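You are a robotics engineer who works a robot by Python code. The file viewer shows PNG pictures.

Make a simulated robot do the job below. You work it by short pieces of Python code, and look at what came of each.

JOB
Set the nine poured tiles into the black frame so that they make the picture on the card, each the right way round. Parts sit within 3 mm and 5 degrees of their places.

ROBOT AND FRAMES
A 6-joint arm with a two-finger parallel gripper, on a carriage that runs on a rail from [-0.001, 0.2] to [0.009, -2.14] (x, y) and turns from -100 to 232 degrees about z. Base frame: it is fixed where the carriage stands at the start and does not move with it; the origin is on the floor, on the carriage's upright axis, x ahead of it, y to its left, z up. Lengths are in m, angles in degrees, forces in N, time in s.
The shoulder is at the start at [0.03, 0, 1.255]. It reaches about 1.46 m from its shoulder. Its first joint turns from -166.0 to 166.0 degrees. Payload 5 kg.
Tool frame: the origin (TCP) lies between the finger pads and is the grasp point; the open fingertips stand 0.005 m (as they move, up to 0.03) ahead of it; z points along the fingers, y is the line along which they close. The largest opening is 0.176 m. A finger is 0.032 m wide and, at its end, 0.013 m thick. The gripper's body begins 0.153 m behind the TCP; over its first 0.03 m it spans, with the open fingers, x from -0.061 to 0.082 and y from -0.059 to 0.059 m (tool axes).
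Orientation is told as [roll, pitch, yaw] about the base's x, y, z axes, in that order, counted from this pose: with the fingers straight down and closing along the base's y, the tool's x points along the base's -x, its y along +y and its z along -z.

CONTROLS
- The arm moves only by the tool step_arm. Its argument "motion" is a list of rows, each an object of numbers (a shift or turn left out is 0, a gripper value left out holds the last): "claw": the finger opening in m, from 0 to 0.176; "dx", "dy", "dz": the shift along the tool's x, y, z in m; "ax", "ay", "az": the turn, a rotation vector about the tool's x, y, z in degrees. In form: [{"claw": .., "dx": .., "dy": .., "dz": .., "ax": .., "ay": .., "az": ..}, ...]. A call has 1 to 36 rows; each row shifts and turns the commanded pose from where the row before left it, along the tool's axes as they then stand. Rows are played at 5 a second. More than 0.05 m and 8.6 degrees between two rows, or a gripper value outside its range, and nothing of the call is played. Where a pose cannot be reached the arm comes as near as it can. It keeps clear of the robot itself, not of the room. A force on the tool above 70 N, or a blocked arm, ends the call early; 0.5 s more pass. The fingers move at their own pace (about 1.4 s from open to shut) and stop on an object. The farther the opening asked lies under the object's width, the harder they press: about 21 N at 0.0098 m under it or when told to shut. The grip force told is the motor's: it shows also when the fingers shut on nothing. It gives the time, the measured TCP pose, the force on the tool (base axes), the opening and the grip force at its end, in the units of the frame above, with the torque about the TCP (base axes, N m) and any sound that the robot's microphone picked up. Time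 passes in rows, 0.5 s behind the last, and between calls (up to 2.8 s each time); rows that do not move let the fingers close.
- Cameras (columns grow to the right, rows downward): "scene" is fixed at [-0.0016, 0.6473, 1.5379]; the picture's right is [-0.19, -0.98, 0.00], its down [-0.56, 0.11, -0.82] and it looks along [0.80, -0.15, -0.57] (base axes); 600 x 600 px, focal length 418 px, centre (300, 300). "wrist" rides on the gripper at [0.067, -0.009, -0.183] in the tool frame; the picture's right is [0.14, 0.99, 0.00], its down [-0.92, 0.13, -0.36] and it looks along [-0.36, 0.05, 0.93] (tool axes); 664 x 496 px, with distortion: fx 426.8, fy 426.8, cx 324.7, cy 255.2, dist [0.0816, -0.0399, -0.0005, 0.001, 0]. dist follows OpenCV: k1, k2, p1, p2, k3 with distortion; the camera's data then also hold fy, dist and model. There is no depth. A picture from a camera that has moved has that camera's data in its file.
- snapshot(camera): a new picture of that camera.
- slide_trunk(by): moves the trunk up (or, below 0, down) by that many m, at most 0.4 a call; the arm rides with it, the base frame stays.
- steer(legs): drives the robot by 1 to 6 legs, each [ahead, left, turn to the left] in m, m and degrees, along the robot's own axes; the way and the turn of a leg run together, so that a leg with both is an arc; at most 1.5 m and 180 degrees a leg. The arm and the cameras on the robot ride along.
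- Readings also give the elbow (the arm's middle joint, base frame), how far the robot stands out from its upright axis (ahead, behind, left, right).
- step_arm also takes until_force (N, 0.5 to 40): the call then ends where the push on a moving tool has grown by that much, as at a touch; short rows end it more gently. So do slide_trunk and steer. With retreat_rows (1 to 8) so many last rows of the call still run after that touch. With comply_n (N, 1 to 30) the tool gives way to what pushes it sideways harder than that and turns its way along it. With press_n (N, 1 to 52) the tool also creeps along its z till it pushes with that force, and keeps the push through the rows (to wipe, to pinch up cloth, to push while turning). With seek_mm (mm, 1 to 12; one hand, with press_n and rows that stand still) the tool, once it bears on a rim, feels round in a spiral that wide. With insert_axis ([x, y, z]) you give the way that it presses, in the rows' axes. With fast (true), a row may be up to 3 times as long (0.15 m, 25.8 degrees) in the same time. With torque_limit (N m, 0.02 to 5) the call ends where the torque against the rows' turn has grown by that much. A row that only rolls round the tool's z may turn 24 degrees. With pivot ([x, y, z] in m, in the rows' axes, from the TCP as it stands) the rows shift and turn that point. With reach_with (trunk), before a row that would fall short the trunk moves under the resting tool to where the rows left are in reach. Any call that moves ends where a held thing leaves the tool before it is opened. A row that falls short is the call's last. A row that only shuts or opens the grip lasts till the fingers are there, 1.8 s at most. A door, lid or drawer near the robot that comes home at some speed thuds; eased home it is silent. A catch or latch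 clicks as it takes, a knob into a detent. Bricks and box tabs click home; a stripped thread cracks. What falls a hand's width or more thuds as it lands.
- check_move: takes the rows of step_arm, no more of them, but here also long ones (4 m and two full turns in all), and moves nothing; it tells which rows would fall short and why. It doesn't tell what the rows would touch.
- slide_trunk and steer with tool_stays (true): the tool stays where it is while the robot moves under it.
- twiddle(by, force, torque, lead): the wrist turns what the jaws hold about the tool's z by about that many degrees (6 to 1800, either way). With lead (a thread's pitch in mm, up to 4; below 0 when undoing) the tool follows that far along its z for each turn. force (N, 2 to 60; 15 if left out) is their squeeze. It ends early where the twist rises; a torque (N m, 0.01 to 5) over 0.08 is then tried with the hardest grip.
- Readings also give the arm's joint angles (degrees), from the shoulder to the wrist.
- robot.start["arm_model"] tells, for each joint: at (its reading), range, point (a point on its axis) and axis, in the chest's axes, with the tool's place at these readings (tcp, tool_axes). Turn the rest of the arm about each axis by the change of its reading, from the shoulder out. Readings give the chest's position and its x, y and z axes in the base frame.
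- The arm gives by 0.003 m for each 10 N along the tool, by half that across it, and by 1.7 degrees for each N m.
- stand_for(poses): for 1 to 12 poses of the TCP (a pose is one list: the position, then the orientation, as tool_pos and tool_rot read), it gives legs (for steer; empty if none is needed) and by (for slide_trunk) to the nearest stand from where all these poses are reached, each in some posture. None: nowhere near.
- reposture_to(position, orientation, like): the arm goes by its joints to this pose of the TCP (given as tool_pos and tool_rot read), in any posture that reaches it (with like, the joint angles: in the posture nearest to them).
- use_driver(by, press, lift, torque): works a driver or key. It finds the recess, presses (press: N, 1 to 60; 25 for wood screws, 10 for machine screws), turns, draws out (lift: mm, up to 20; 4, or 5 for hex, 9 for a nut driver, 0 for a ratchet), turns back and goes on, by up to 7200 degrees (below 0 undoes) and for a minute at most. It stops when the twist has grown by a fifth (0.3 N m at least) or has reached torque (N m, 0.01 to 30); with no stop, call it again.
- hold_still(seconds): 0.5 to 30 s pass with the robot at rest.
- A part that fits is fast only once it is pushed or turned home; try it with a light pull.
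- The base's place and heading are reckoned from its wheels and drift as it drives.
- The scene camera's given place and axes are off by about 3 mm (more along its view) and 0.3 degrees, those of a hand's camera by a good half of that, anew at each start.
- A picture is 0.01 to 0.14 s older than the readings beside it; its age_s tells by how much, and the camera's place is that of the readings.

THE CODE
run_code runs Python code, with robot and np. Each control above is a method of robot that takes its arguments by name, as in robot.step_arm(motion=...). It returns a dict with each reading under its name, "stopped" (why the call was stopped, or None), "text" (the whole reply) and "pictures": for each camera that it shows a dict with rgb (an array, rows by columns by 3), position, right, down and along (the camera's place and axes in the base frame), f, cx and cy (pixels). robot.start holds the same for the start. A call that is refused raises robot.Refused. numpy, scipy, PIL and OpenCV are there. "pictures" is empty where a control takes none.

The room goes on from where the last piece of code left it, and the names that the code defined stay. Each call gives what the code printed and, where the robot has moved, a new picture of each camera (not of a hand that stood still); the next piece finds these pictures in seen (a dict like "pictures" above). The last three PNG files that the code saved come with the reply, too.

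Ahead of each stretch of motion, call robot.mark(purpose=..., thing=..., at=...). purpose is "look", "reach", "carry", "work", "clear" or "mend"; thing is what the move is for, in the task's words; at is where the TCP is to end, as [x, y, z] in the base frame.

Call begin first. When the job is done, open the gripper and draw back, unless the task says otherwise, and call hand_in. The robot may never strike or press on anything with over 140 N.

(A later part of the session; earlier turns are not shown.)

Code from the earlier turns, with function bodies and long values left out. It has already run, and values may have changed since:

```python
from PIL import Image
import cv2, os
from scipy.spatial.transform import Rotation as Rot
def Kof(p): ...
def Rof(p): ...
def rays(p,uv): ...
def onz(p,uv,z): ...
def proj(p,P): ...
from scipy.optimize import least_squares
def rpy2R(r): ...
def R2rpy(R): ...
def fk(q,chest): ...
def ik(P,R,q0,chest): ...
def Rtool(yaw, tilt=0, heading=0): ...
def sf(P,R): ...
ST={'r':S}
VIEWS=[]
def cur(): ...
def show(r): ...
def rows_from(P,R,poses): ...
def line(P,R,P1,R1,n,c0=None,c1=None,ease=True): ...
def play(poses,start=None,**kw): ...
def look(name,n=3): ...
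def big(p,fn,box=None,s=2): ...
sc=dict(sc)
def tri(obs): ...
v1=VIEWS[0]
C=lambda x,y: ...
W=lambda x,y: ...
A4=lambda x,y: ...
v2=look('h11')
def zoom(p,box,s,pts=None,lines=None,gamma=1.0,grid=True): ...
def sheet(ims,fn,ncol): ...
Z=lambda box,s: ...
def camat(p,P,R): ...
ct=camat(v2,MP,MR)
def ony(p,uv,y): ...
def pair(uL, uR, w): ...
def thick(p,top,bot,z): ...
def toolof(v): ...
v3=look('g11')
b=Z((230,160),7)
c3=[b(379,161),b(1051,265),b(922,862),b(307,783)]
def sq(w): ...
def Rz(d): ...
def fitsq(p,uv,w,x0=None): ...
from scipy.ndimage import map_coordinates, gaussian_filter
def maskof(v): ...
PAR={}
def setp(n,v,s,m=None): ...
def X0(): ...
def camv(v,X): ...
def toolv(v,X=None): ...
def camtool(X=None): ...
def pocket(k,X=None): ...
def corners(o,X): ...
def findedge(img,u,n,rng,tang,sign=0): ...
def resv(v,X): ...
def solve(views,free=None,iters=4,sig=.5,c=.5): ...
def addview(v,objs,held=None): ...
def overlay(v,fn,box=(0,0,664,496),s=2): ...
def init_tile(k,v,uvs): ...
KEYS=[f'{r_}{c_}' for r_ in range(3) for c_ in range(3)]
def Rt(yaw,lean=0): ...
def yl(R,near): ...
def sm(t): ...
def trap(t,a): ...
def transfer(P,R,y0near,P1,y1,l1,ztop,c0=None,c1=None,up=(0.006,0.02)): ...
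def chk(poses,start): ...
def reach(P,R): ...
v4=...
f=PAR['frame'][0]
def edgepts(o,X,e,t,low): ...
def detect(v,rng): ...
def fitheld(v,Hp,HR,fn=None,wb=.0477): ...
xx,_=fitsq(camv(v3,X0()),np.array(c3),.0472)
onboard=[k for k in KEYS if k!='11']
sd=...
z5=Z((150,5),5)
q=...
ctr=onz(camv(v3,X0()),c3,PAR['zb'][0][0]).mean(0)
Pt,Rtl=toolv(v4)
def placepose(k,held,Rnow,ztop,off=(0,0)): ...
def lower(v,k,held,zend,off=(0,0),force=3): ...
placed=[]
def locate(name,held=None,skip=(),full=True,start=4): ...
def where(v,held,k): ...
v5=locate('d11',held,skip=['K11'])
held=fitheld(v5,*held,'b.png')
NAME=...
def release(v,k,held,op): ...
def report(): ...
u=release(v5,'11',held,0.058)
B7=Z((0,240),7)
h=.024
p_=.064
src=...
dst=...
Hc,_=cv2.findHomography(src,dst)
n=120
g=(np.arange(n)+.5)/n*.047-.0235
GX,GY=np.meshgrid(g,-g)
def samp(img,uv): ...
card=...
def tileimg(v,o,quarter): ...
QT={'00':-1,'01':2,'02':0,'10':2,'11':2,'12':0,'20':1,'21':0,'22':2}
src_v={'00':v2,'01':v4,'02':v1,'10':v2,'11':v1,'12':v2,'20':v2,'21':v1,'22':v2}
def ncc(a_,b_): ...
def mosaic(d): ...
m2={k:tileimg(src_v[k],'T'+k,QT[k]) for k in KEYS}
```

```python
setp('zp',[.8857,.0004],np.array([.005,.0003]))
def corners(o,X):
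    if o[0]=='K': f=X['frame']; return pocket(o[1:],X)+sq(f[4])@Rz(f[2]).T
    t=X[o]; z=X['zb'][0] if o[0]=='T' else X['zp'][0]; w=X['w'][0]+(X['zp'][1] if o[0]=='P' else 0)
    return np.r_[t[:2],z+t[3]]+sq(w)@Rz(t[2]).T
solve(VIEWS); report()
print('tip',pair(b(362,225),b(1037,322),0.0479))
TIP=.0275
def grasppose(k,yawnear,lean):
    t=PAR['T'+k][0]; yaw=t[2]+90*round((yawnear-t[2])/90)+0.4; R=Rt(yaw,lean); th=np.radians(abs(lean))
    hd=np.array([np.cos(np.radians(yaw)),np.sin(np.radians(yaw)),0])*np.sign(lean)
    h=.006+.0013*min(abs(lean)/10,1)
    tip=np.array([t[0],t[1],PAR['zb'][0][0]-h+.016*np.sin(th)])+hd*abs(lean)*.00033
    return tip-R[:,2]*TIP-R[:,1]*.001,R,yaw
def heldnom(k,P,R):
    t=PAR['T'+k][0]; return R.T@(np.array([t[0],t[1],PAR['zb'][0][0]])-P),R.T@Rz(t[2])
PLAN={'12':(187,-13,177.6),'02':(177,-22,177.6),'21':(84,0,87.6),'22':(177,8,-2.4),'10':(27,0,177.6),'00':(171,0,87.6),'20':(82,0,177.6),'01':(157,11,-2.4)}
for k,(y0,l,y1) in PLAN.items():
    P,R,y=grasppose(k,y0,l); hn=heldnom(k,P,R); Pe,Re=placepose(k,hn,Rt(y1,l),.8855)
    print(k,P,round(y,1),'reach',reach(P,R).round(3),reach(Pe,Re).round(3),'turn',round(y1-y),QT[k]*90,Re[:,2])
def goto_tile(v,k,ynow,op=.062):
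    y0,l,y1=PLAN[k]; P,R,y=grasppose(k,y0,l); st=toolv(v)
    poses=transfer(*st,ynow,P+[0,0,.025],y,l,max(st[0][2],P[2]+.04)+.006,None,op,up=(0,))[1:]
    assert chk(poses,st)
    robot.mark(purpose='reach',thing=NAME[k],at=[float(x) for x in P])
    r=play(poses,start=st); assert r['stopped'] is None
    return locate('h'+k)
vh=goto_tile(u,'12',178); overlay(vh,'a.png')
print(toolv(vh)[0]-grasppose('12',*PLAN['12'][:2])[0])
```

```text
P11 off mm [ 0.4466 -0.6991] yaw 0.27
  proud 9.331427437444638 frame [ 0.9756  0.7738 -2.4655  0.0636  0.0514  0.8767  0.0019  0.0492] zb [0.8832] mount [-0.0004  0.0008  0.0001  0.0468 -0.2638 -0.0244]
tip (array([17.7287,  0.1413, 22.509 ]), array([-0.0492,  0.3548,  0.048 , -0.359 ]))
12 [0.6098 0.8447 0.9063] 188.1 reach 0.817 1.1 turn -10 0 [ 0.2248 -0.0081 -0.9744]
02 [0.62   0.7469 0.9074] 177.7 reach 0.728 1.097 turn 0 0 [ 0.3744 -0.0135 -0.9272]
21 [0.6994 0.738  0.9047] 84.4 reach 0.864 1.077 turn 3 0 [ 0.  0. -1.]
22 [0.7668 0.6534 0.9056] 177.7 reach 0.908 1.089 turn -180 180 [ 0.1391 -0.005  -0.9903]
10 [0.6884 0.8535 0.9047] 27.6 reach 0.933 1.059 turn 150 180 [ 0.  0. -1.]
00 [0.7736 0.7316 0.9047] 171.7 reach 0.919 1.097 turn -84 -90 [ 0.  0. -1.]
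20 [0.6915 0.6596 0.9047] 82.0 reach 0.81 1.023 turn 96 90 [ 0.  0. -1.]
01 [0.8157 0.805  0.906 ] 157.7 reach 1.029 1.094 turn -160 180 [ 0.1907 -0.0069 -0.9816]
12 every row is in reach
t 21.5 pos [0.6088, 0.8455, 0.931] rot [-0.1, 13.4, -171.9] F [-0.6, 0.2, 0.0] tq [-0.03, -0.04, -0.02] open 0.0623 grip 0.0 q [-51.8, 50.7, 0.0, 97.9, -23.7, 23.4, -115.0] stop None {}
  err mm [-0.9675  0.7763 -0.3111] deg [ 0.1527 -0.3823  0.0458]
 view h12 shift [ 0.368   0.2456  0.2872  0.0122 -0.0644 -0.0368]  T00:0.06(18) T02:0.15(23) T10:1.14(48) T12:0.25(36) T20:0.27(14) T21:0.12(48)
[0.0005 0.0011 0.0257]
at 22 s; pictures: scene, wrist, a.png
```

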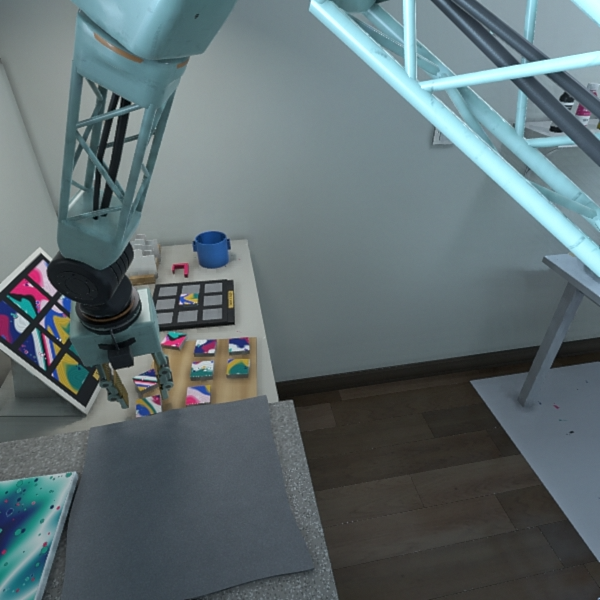

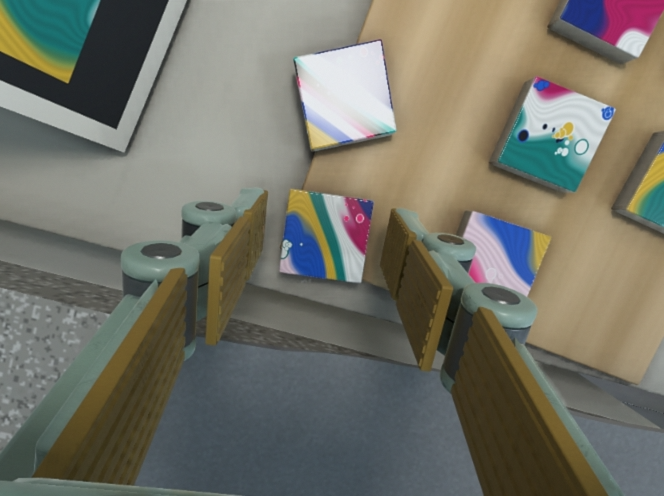

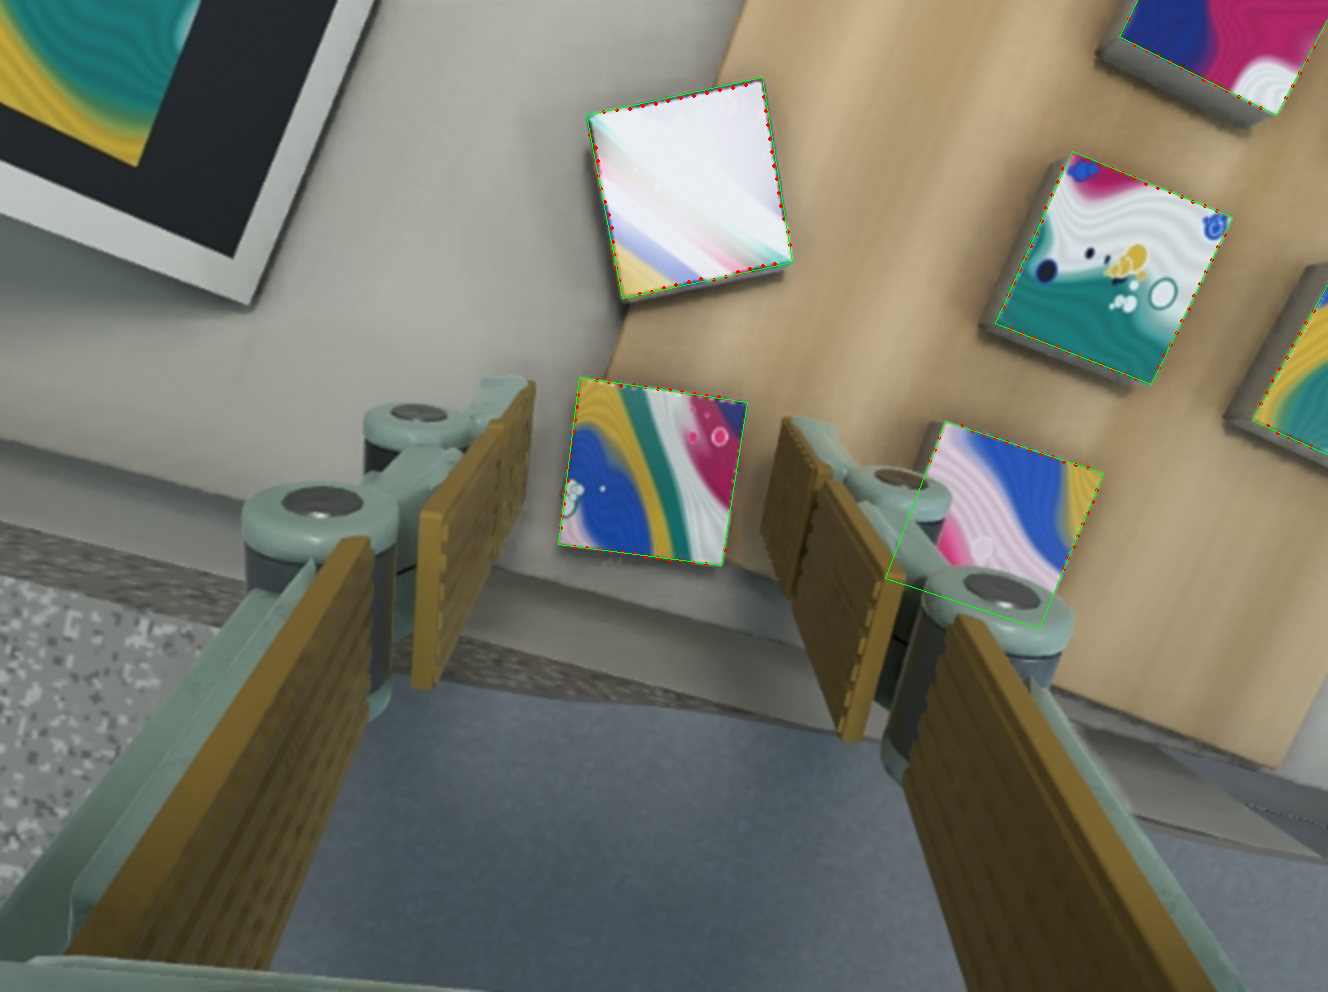

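```python
vh['objs'].remove('T10'); detect(vh,1.5); solve(VIEWS,c=.4)
def grip(v,k):
    y0,l,y1=PLAN[k]; P,R,y=grasppose(k,y0,l); st=toolv(v)
    r=play(line(*st,P,R,3)+[(P,R,0.040)],start=st); assert r['stopped'] is None
    onboard.remove(k)
    g=locate('g'+k,heldnom(k,P,R)); hn=heldnom(k,*toolv(g)); print(' tool-target mm',(toolv(g)[0]-P)*1000)
    hd=fitheld(g,*hn,'b.png'); print(' held',hd[0]*1000); return g,hd
zoom(vh,(220,170,430,310),7,gamma=.7).save('a.png')
vg,held=grip(vh,'12')
```

```text
t 23.2 pos [0.6096, 0.8458, 0.9056] rot [-0.1, 12.7, -171.6] F [-0.5, 0.6, -0.1] tq [0.01, -0.03, 0.0] open 0.0477 grip 14.2 q [-51.5, 52.5, 0.0, 97.7, -23.1, 22.1, -116.1] stop None {}
  err mm [1.2567 1.14   0.9464] deg [0.0533 0.3109 0.2664]
 view g12 shift [ 0.0755 -0.6793 -0.6916  0.0554 -0.0223 -0.0543]  T00:0.10(7) T02:0.09(37) T10:1.02(48) T21:0.16(48)
 tool-target mm [0.1134 0.5695 0.3621]
 held: change [-0.1786  0.6947 -0.1508] [0.0193 0.5982 0.829 ] n 78 med 0.2
 held [-3.3866  0.5953 23.3767]
at 23 s; pictures: scene, wrist, a.png, b.png
```

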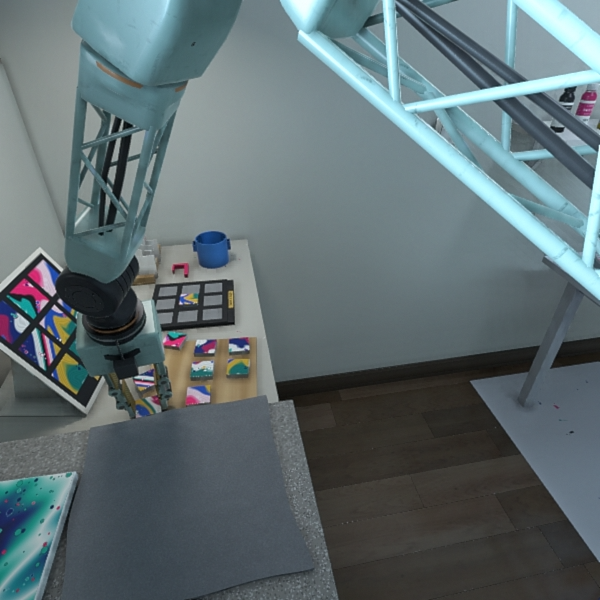

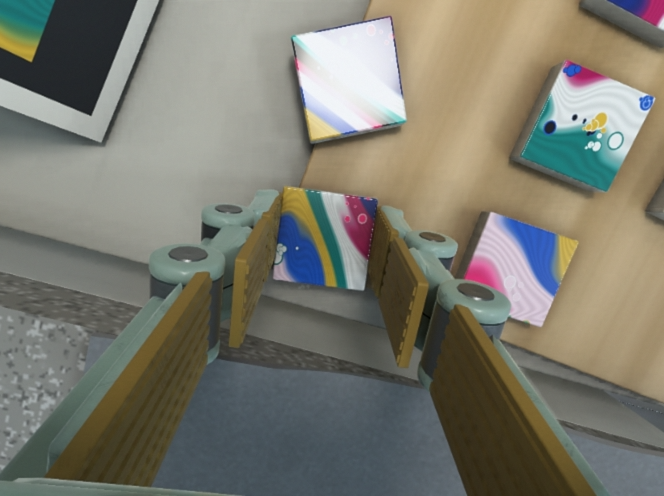

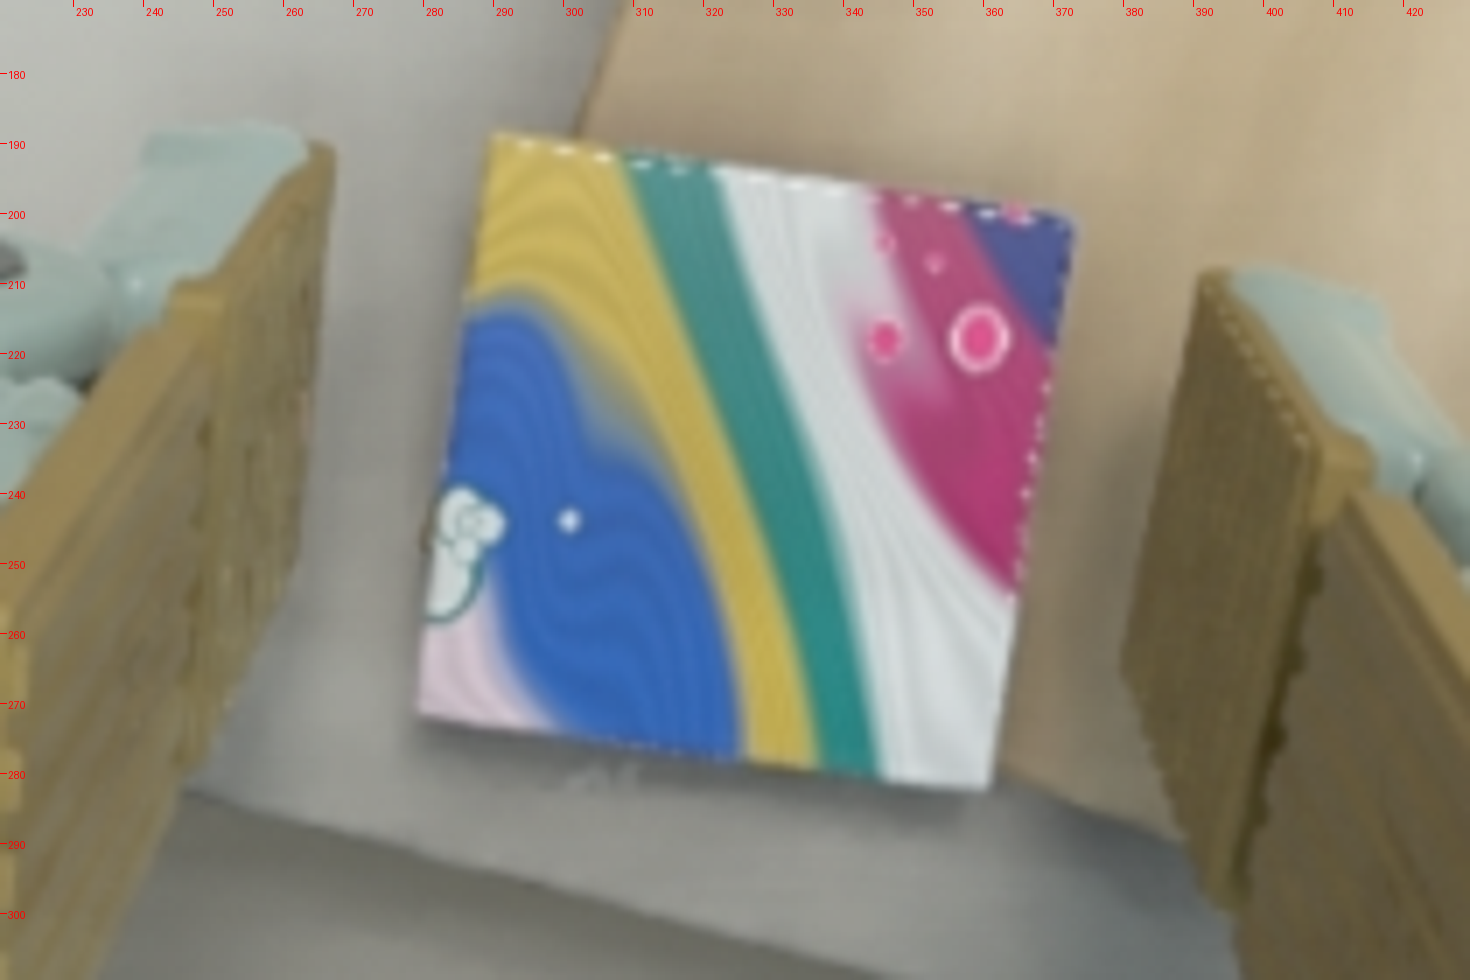

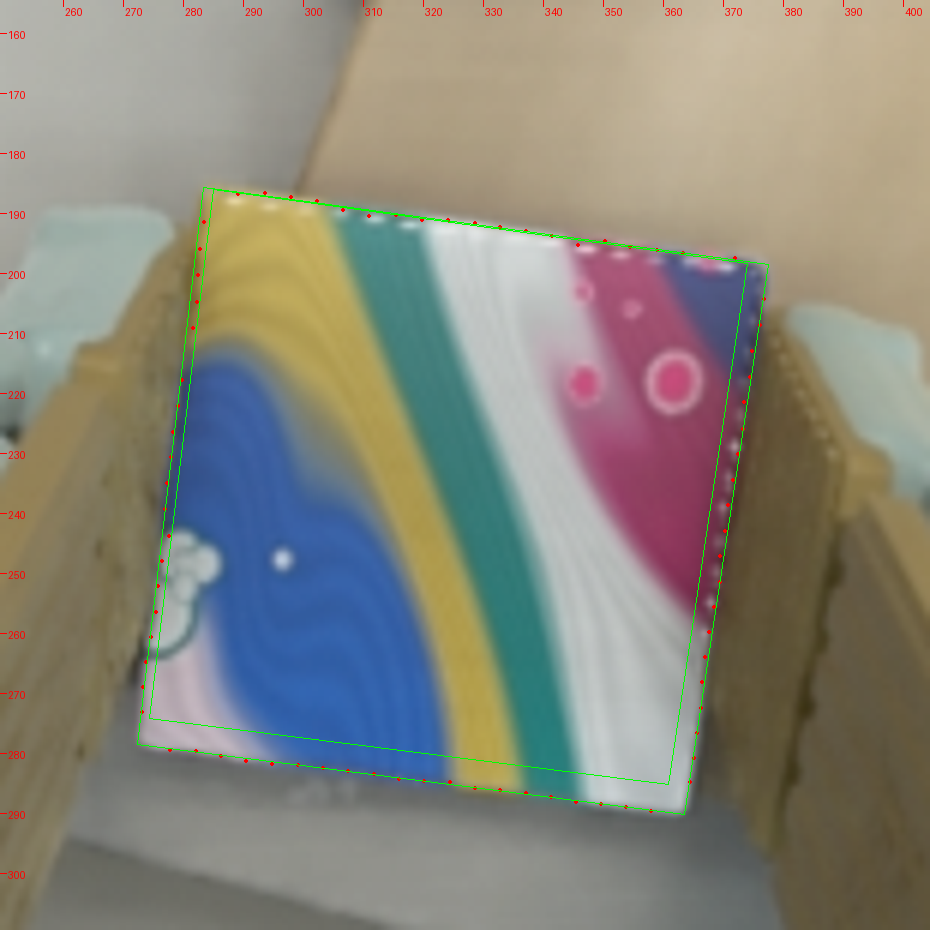

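```python
a7=Z((220,170),7); tp=pair(a7(337,143),a7(1200,268),0.0623); print('tip',tp)
print('outer',onz(ct,[a7(148,132),a7(1385,303)],tp[0][2]/1000)*1000)
vg['objs'].remove('T10'); detect(vg,1.5); solve(VIEWS,c=.4)
def carry(v,k,held,off=(0,0)):
    y0,l,y1=PLAN[k]; st=toolv(v); zt=PAR['frame'][0][5]+.009
    Pe,Re=placepose(k,held,Rt(y1,l),zt,off); ye,le=yl(Re,y1)
    poses=transfer(*st,y0,Pe+[0,0,.021],ye,le,st[0][2]+.048)
    assert chk(poses,st)
    robot.mark(purpose='carry',thing=NAME[k],at=[float(x) for x in Pe])
    r=play(poses,start=st); assert r['stopped'] is None
    c=locate('c'+k,held,skip=['K'+k]); hd=fitheld(c,*held,'b.png'); where(c,hd,k); overlay(c,'a.png'); return c,hd
held0=held
vc,held=carry(vg,'12',held0)
```

```text
tip (array([16.6914,  0.3351, 26.1111]), array([-0.0729,  0.5234,  0.0706, -0.5313]))
outer [[ 15.8572 -44.0569  26.1111]
 [ 15.6505  45.1651  26.1111]]
16 every row is in reach
t 26.9 pos [1.0384, 0.7701, 0.9287] rot [0.2, 13.3, 177.6] F [0.0, -0.1, 0.1] tq [0.02, -0.03, -0.01] open 0.0477 grip 14.4 q [-31.8, 75.8, 0.0, 34.3, -8.8, 59.3, -141.9] stop None {}
  err mm [ 0.3272 -2.2123  0.2686] deg [-0.1961 -0.0299 -0.0151]
 view c12 shift [-0.0729 -0.1758 -1.3851 -0.0248  0.0688  0.0354]  P11:0.22(48) K00:0.08(24) K01:0.03(4) K02:0.08(23) K10:0.31(48) K20:0.16(47) K21:0.07(22) K22:0.09(22)
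 held: change [-0.2742  0.3427 -0.0645] [-0.0373  0.8604  1.1226] n 72 med 0.44
 tile - pocket mm [-0.9246 -2.5498 29.5661] rot [-0.3921  0.88    1.0829] tool [1.0374 0.7697 0.9281]
at 27 s; pictures: scene, wrist, b.png, a.png
```

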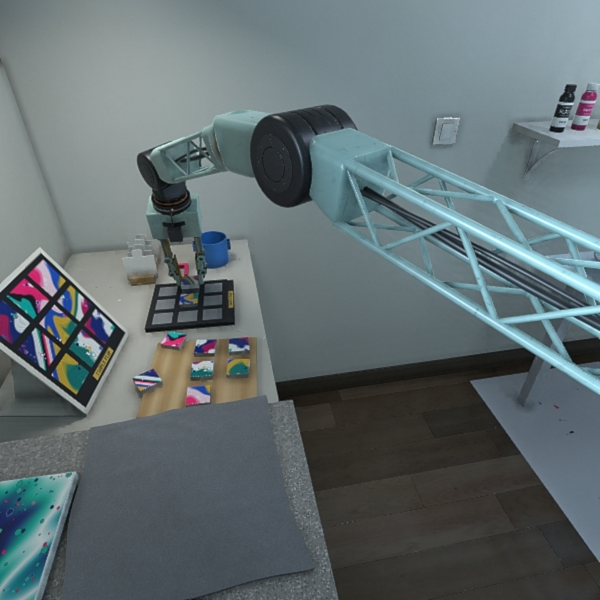

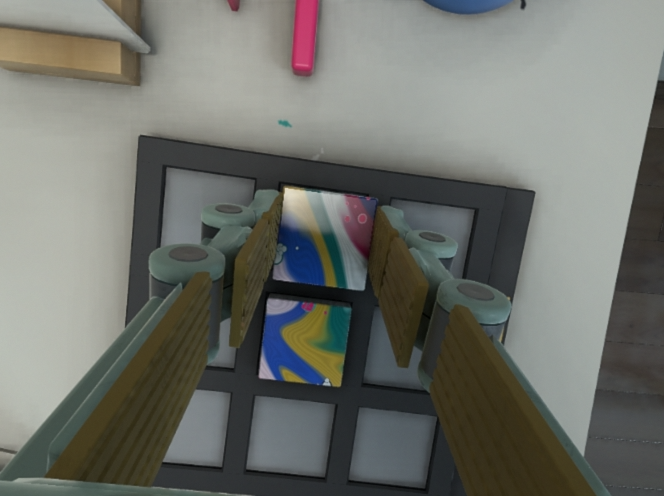

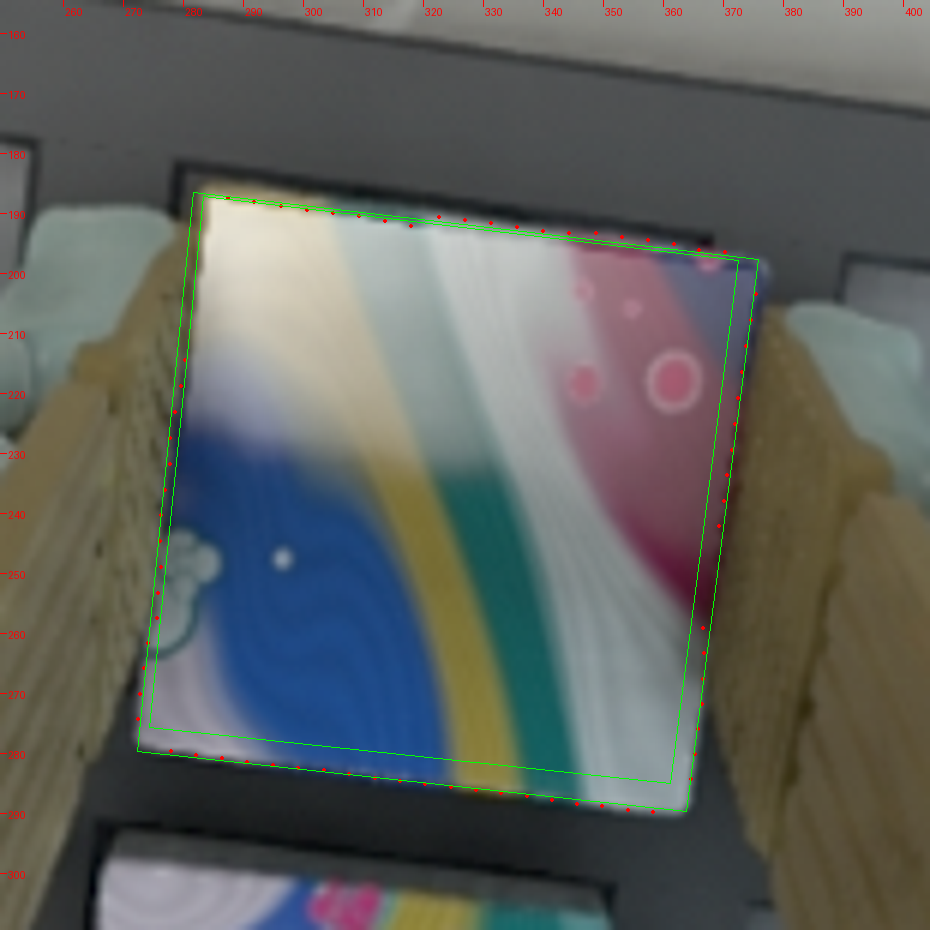

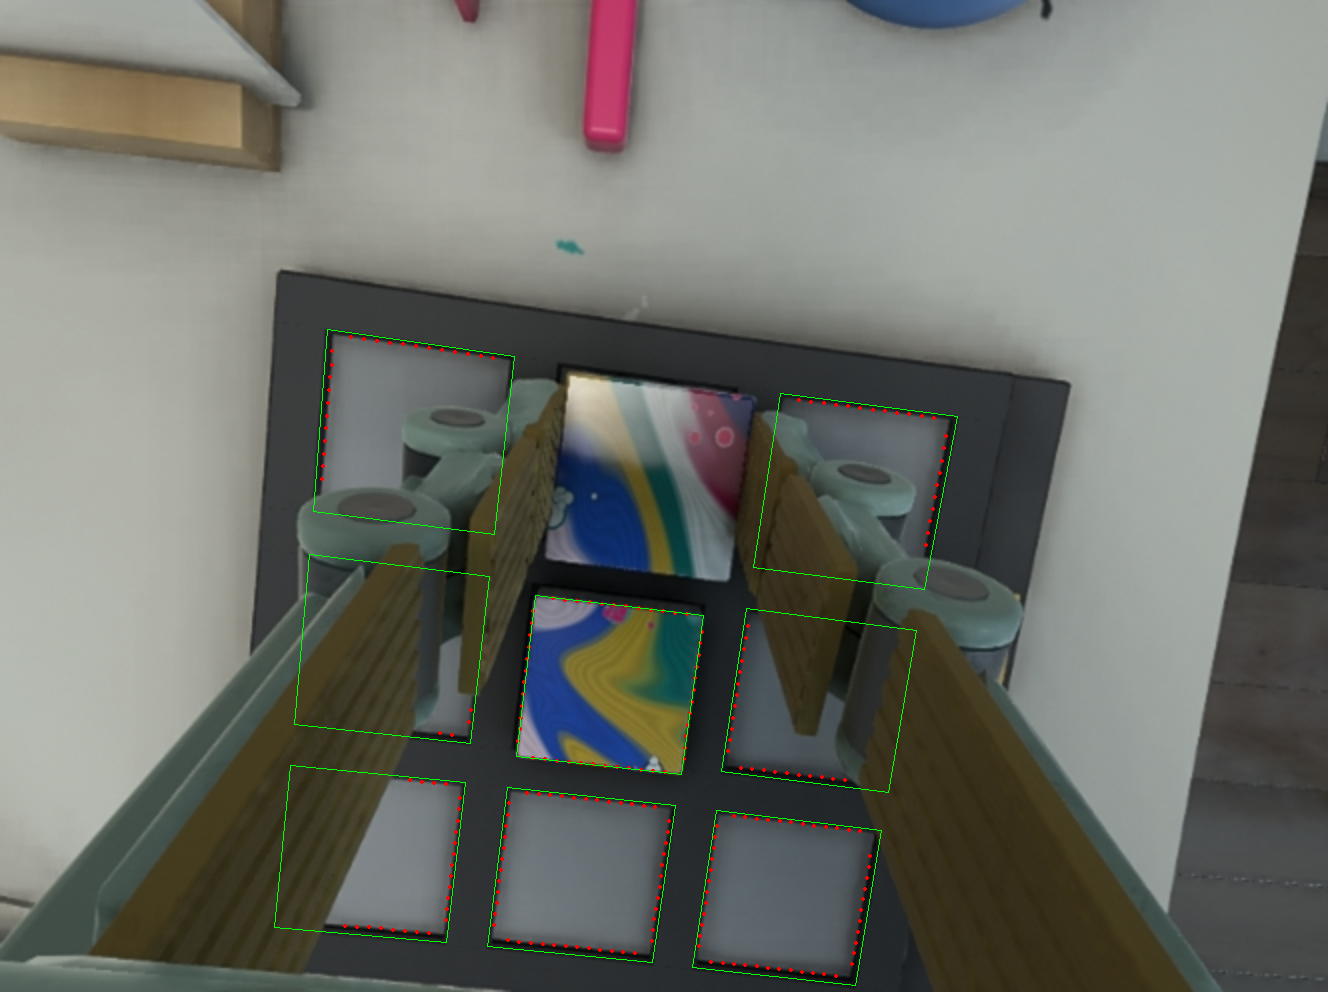

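```python
def setdown(v,k,held,off=(0,0)):
    r=lower(v,k,held,PAR['frame'][0][5]+.0075,off)
    d=locate('d'+k,held,skip=['K'+k]); where(d,held,k)
    c=held[0]+sq(.0477)@held[1].T; cam=camv(d,X0())
    zoom(d,(225,150,435,320),6,lines=[proj(camtool(),c[[0,1,2,3,0]])],gamma=.6).save('b.png'); return d
held=held0; where(vc,held,'12')
vd=setdown(vc,'12',held)
```

```text
tile - pocket mm [-0.665  -2.9032 29.6327] rot [-0.3635  0.0122 -0.034 ] tool [1.0374 0.7697 0.9281]
t 29.2 pos [1.0376, 0.7725, 0.908] rot [-0.1, 13.2, 177.0] F [-1.0, -0.1, 1.0] tq [0.0, -0.02, -0.02] open 0.0477 grip 15.0 q [-31.8, 77.1, 0.0, 33.6, -8.6, 58.5, -141.4] stop stopped in row 8: the force on the tool changed by as much as was asked; the commanded pose now lies on the row's line, as far along as the tool got {}
  err mm [-0.4312  0.0841  1.9945] deg [-0.0362  0.0636 -0.5612]
 view d12 shift [-0.5322 -0.7683 -0.1581 -0.0624 -0.0725 -0.0022]  P11:0.21(48) K00:0.08(16) K01:0.09(8) K02:0.13(23) K10:0.40(34) K20:0.30(26) K21:0.15(18) K22:0.17(21)
 tile - pocket mm [ 0.14   -0.4674  9.3654] rot [ 0.016   0.0236 -0.5808] tool [1.0383 0.7723 0.9082]
at 29 s; pictures: scene, wrist, b.png
```

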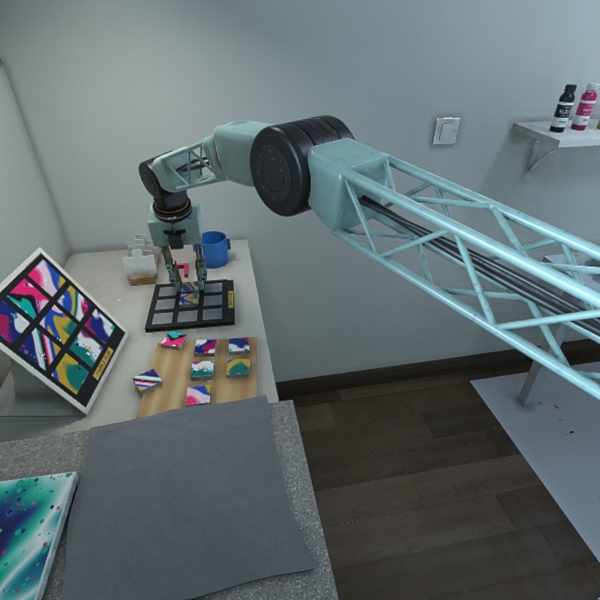

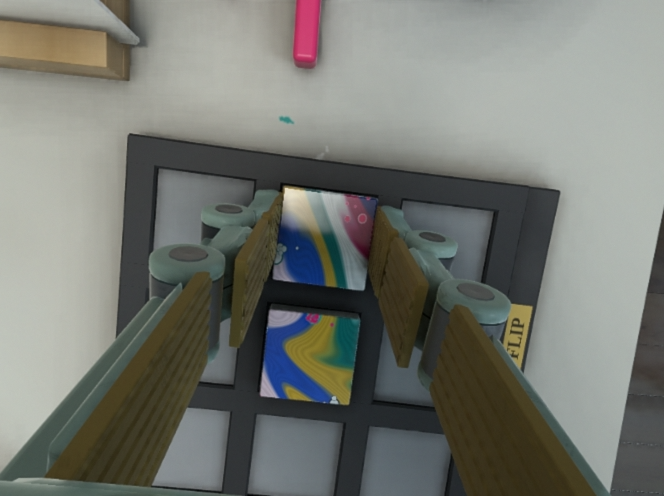

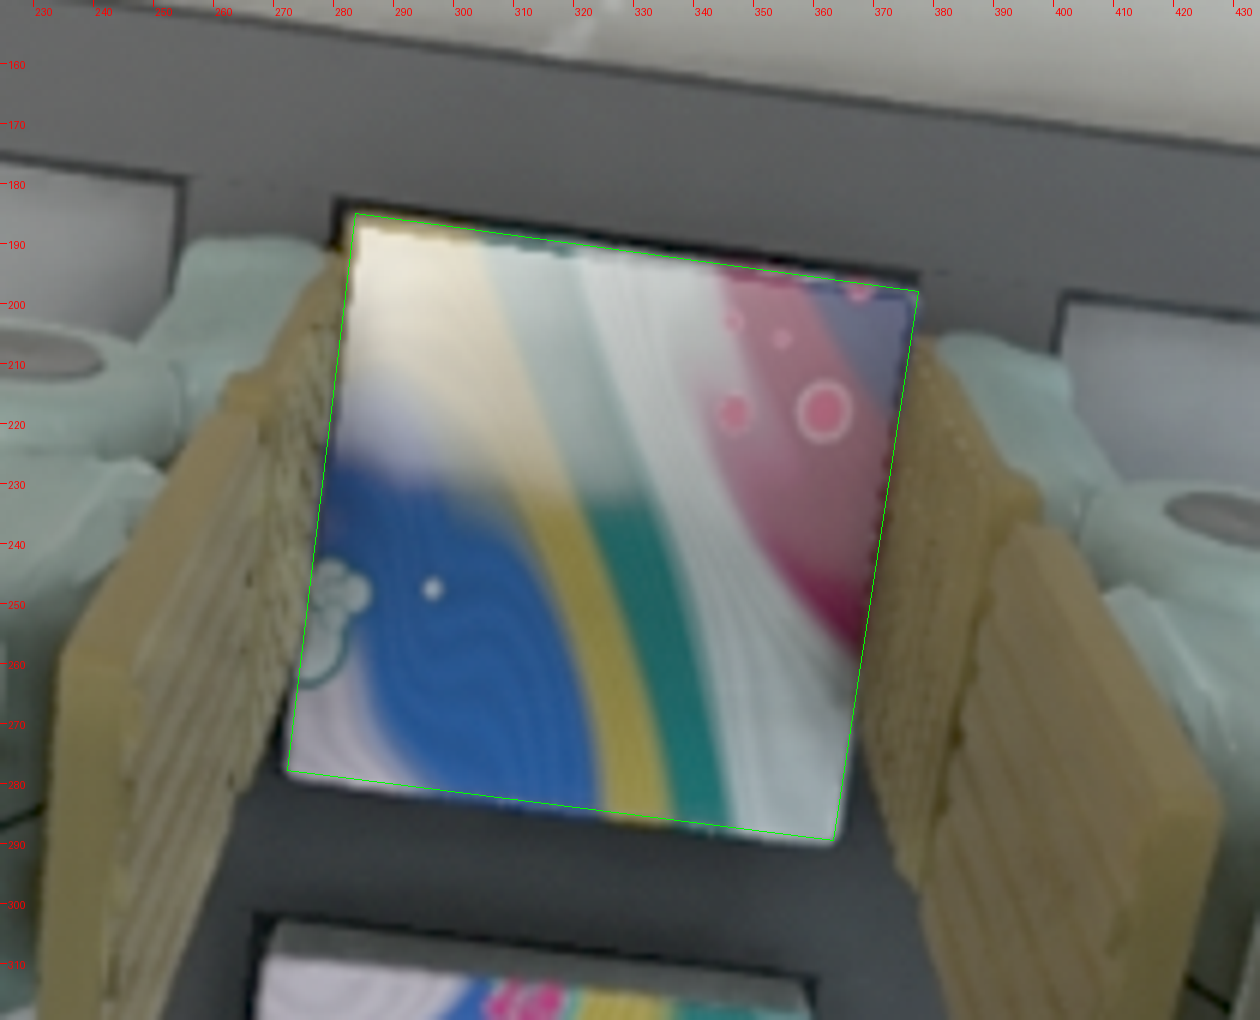

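```python
u=release(vd,'12',held,0.058); overlay(u,'c.png',(100,100,580,496),2)
t=PAR['P12'][0]; assert np.abs(t[:2]-pocket('12')[:2]).max()<.002
vh=goto_tile(u,'02',178); overlay(vh,'a.png')
print(toolv(vh)[0]-grasppose('02',*PLAN['02'][:2])[0])
```

```text
t 30.9 pos [1.0388, 0.7728, 0.9423] rot [-0.2, 13.2, 177.0] F [-0.2, -0.3, 0.5] tq [0.01, -0.02, -0.01] open 0.0584 grip 0.1 q [-31.8, 75.2, 0.0, 33.8, -8.4, 60.2, -141.7] stop None {}
  err mm [ 0.5313  0.5345 -0.9061] deg [0.0441 0.0359 0.0011]
 view u12 shift [ 0.3002  0.3289 -1.3693  0.0333  0.0396 -0.0595]  P11:0.20(48) P12:0.11(37) K00:0.10(27) K01:0.09(4) K02:0.07(16) K10:0.30(48) K20:0.11(45) K21:0.05(20) K22:0.15(15)
  P11 off mm [ 0.7883 -0.4956] yaw 0.26
  P12 off mm [ 0.1048 -0.2875] yaw -0.22
  proud 11.32770693200924 frame [ 0.9762  0.7746 -2.3331  0.064   0.0514  0.8752  0.0015  0.0496] zb [0.8823] mount [ 0.0006 -0.0001  0.0004  0.0031 -0.2753 -0.1544]
14 every row is in reach
t 34.1 pos [0.6199, 0.745, 0.9324] rot [0.1, 22.2, 178.2] F [-0.8, 0.6, -0.2] tq [0.05, 0.02, 0.02] open 0.0622 grip 0.1 q [-50.0, 47.4, 0.0, 111.0, -67.4, 18.8, -64.0] stop None {}
  err mm [ 0.856  -1.6069  0.8899] deg [-0.0995 -0.1967  0.318 ]
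 view h02 shift [ 0.1366  1.3095  0.3848  0.0774 -0.0177  0.0766]  T00:0.26(18) T02:0.26(37) T10:0.12(48) T20:0.12(48) T21:0.74(48) T22:0.11(28)
[ 0.0008 -0.0016  0.0266]
at 34 s; pictures: scene, wrist, c.png, a.png
```

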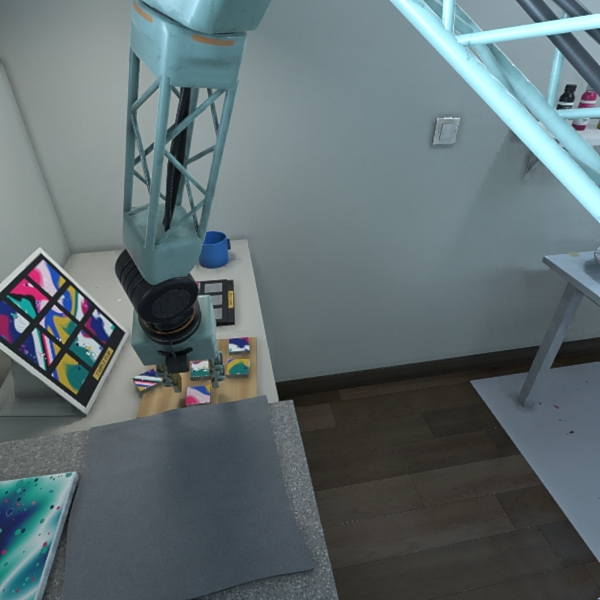

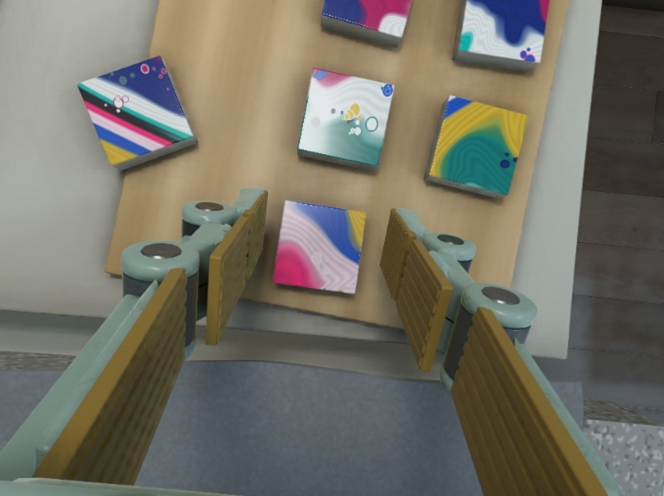

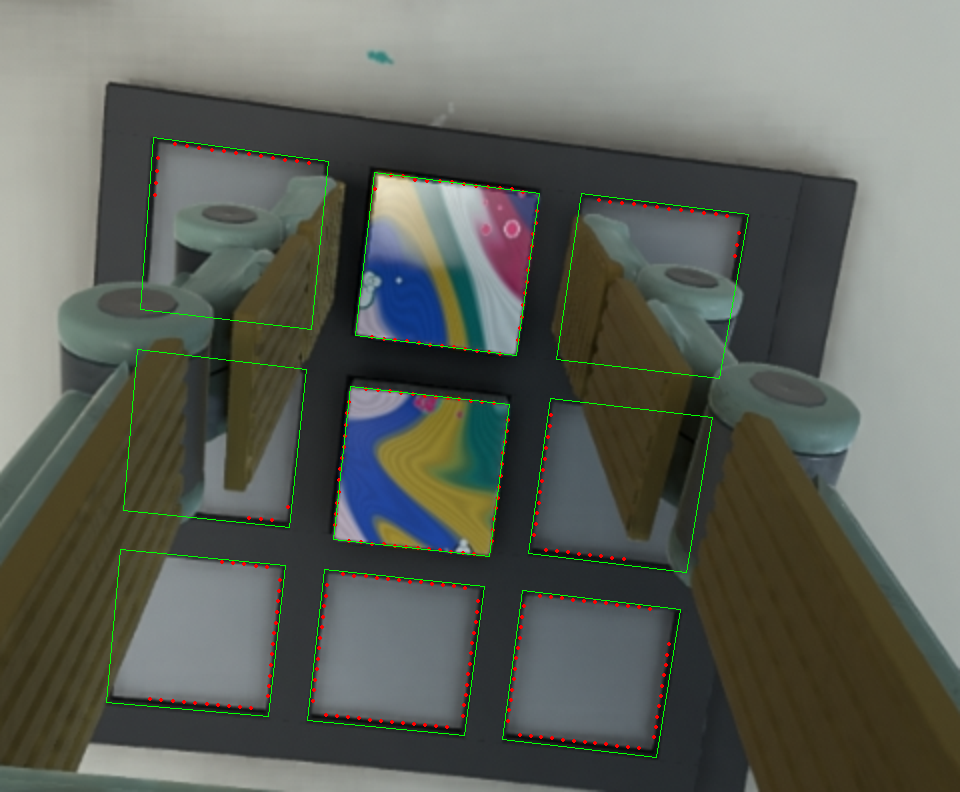

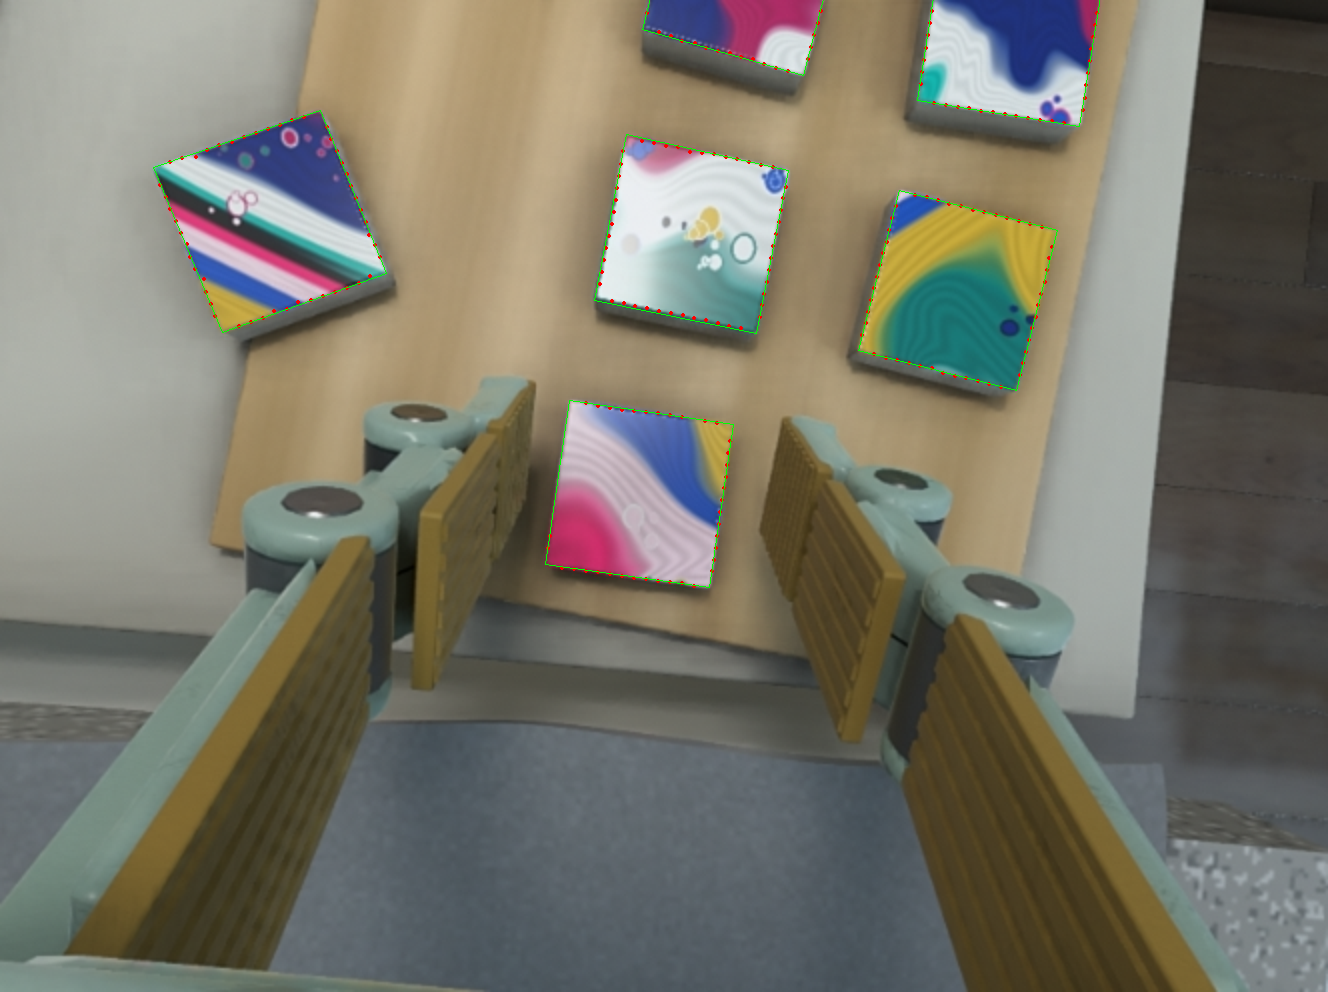

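```python
def prune(v,thr=.6):
    r_=resv(v,X0()); i=0; bad=[]
    for x in v['obs']:
        if np.median(np.abs(r_[i:i+len(x[1])]))>thr: bad.append(x[0])
        i+=len(x[1])
    if bad: print(' dropped',bad); v['obs']=[x for x in v['obs'] if x[0] not in bad]; solve(VIEWS,c=.4,iters=3)
_loc=locate
def locate(name,held=None,skip=(),full=True,start=4):
    v=_loc(name,held,skip,full,start); prune(v); return v
PAR['zp'][2][1]=.001
prune(vh); solve(VIEWS,c=.4); report(); print(PAR['w'][0],PAR['zp'][0],PAR['bias'][0],PAR['pp'][0])
_gp=grasppose
def grasppose(k,yawnear,lean):
    P,R,y=_gp(k,yawnear,lean); m=PAR['mount'][0]
    return P+R[:,1]*(.001-m[1]-.0002)-R[:,2]*m[2],R,y
vg,held0=grip(vh,'02'); Image.open('b.png').save('c.png')
assert 0.046<ST['r']['opening']<0.0495
vc,held=carry(vg,'02',held0,off=(0,0.0002))
```

```text
dropped ['T21']
  P11 off mm [ 0.9089 -0.4898] yaw 0.27
  P12 off mm [ 0.137  -0.2854] yaw -0.22
  proud 11.715794055061512 frame [ 0.9762  0.7748 -2.2454  0.064   0.0514  0.8751  0.0015  0.0496] zb [0.8822] mount [ 0.0007 -0.0004  0.0003  0.0351 -0.2744 -0.2356]
[0.0477] [0.8868 0.0002] [-0.0912 -0.5636] [-0.262   0.5486]
t 36.1 pos [0.6182, 0.7462, 0.9068] rot [0.0, 21.8, 177.8] F [-0.4, -0.7, 1.0] tq [-0.03, -0.01, 0.0] open 0.0478 grip 12.3 q [-50.0, 49.6, 0.0, 110.6, -70.9, 18.1, -59.9] stop None {}
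  err mm [-0.5336  1.1439  0.0822] deg [ 0.0074  0.1999 -0.1783]
 view g02 shift [ 0.1359 -0.3136 -0.4189 -0.0146  0.022  -0.0352]  T10:0.11(48) T20:0.10(48) T21:0.27(48) T22:0.19(16)
 tool-target mm [-0.1986  0.4947 -0.162 ]
 held: change [-0.4845 -0.0785 -0.2176] [-0.0021  0.359   0.3873] n 79 med 0.27
 held [-6.4005  0.2599 23.8802]
16 every row is in reach
t 39.8 pos [1.0397, 0.8362, 0.9289] rot [-0.3, 22.2, 177.4] F [0.0, -0.1, -0.8] tq [0.01, -0.01, -0.03] open 0.0478 grip 12.3 q [-36.1, 76.1, 0.0, 35.4, -17.1, 51.9, -132.8] stop None {}
  err mm [ 0.1099 -0.5593 -0.7964] deg [ 0.2746 -0.0803 -0.0636]
 view c02 shift [-0.5966  0.4922  0.5681 -0.1114 -0.0001 -0.0711]  P11:0.13(20) P12:0.13(19) K00:0.28(31) K01:0.23(48) K10:0.30(26) K21:0.18(20) K22:0.26(40)
 held: change [-0.1217 -0.3348 -0.5906] [ 0.0312  0.1037 -0.0382] n 80 med 0.41
 tile - pocket mm [-0.4963  0.0831 29.3303] rot [ 0.2587  0.041  -0.0561] tool [1.0393 0.8369 0.9301]
at 40 s; pictures: scene, wrist, c.png, b.png, a.png
```

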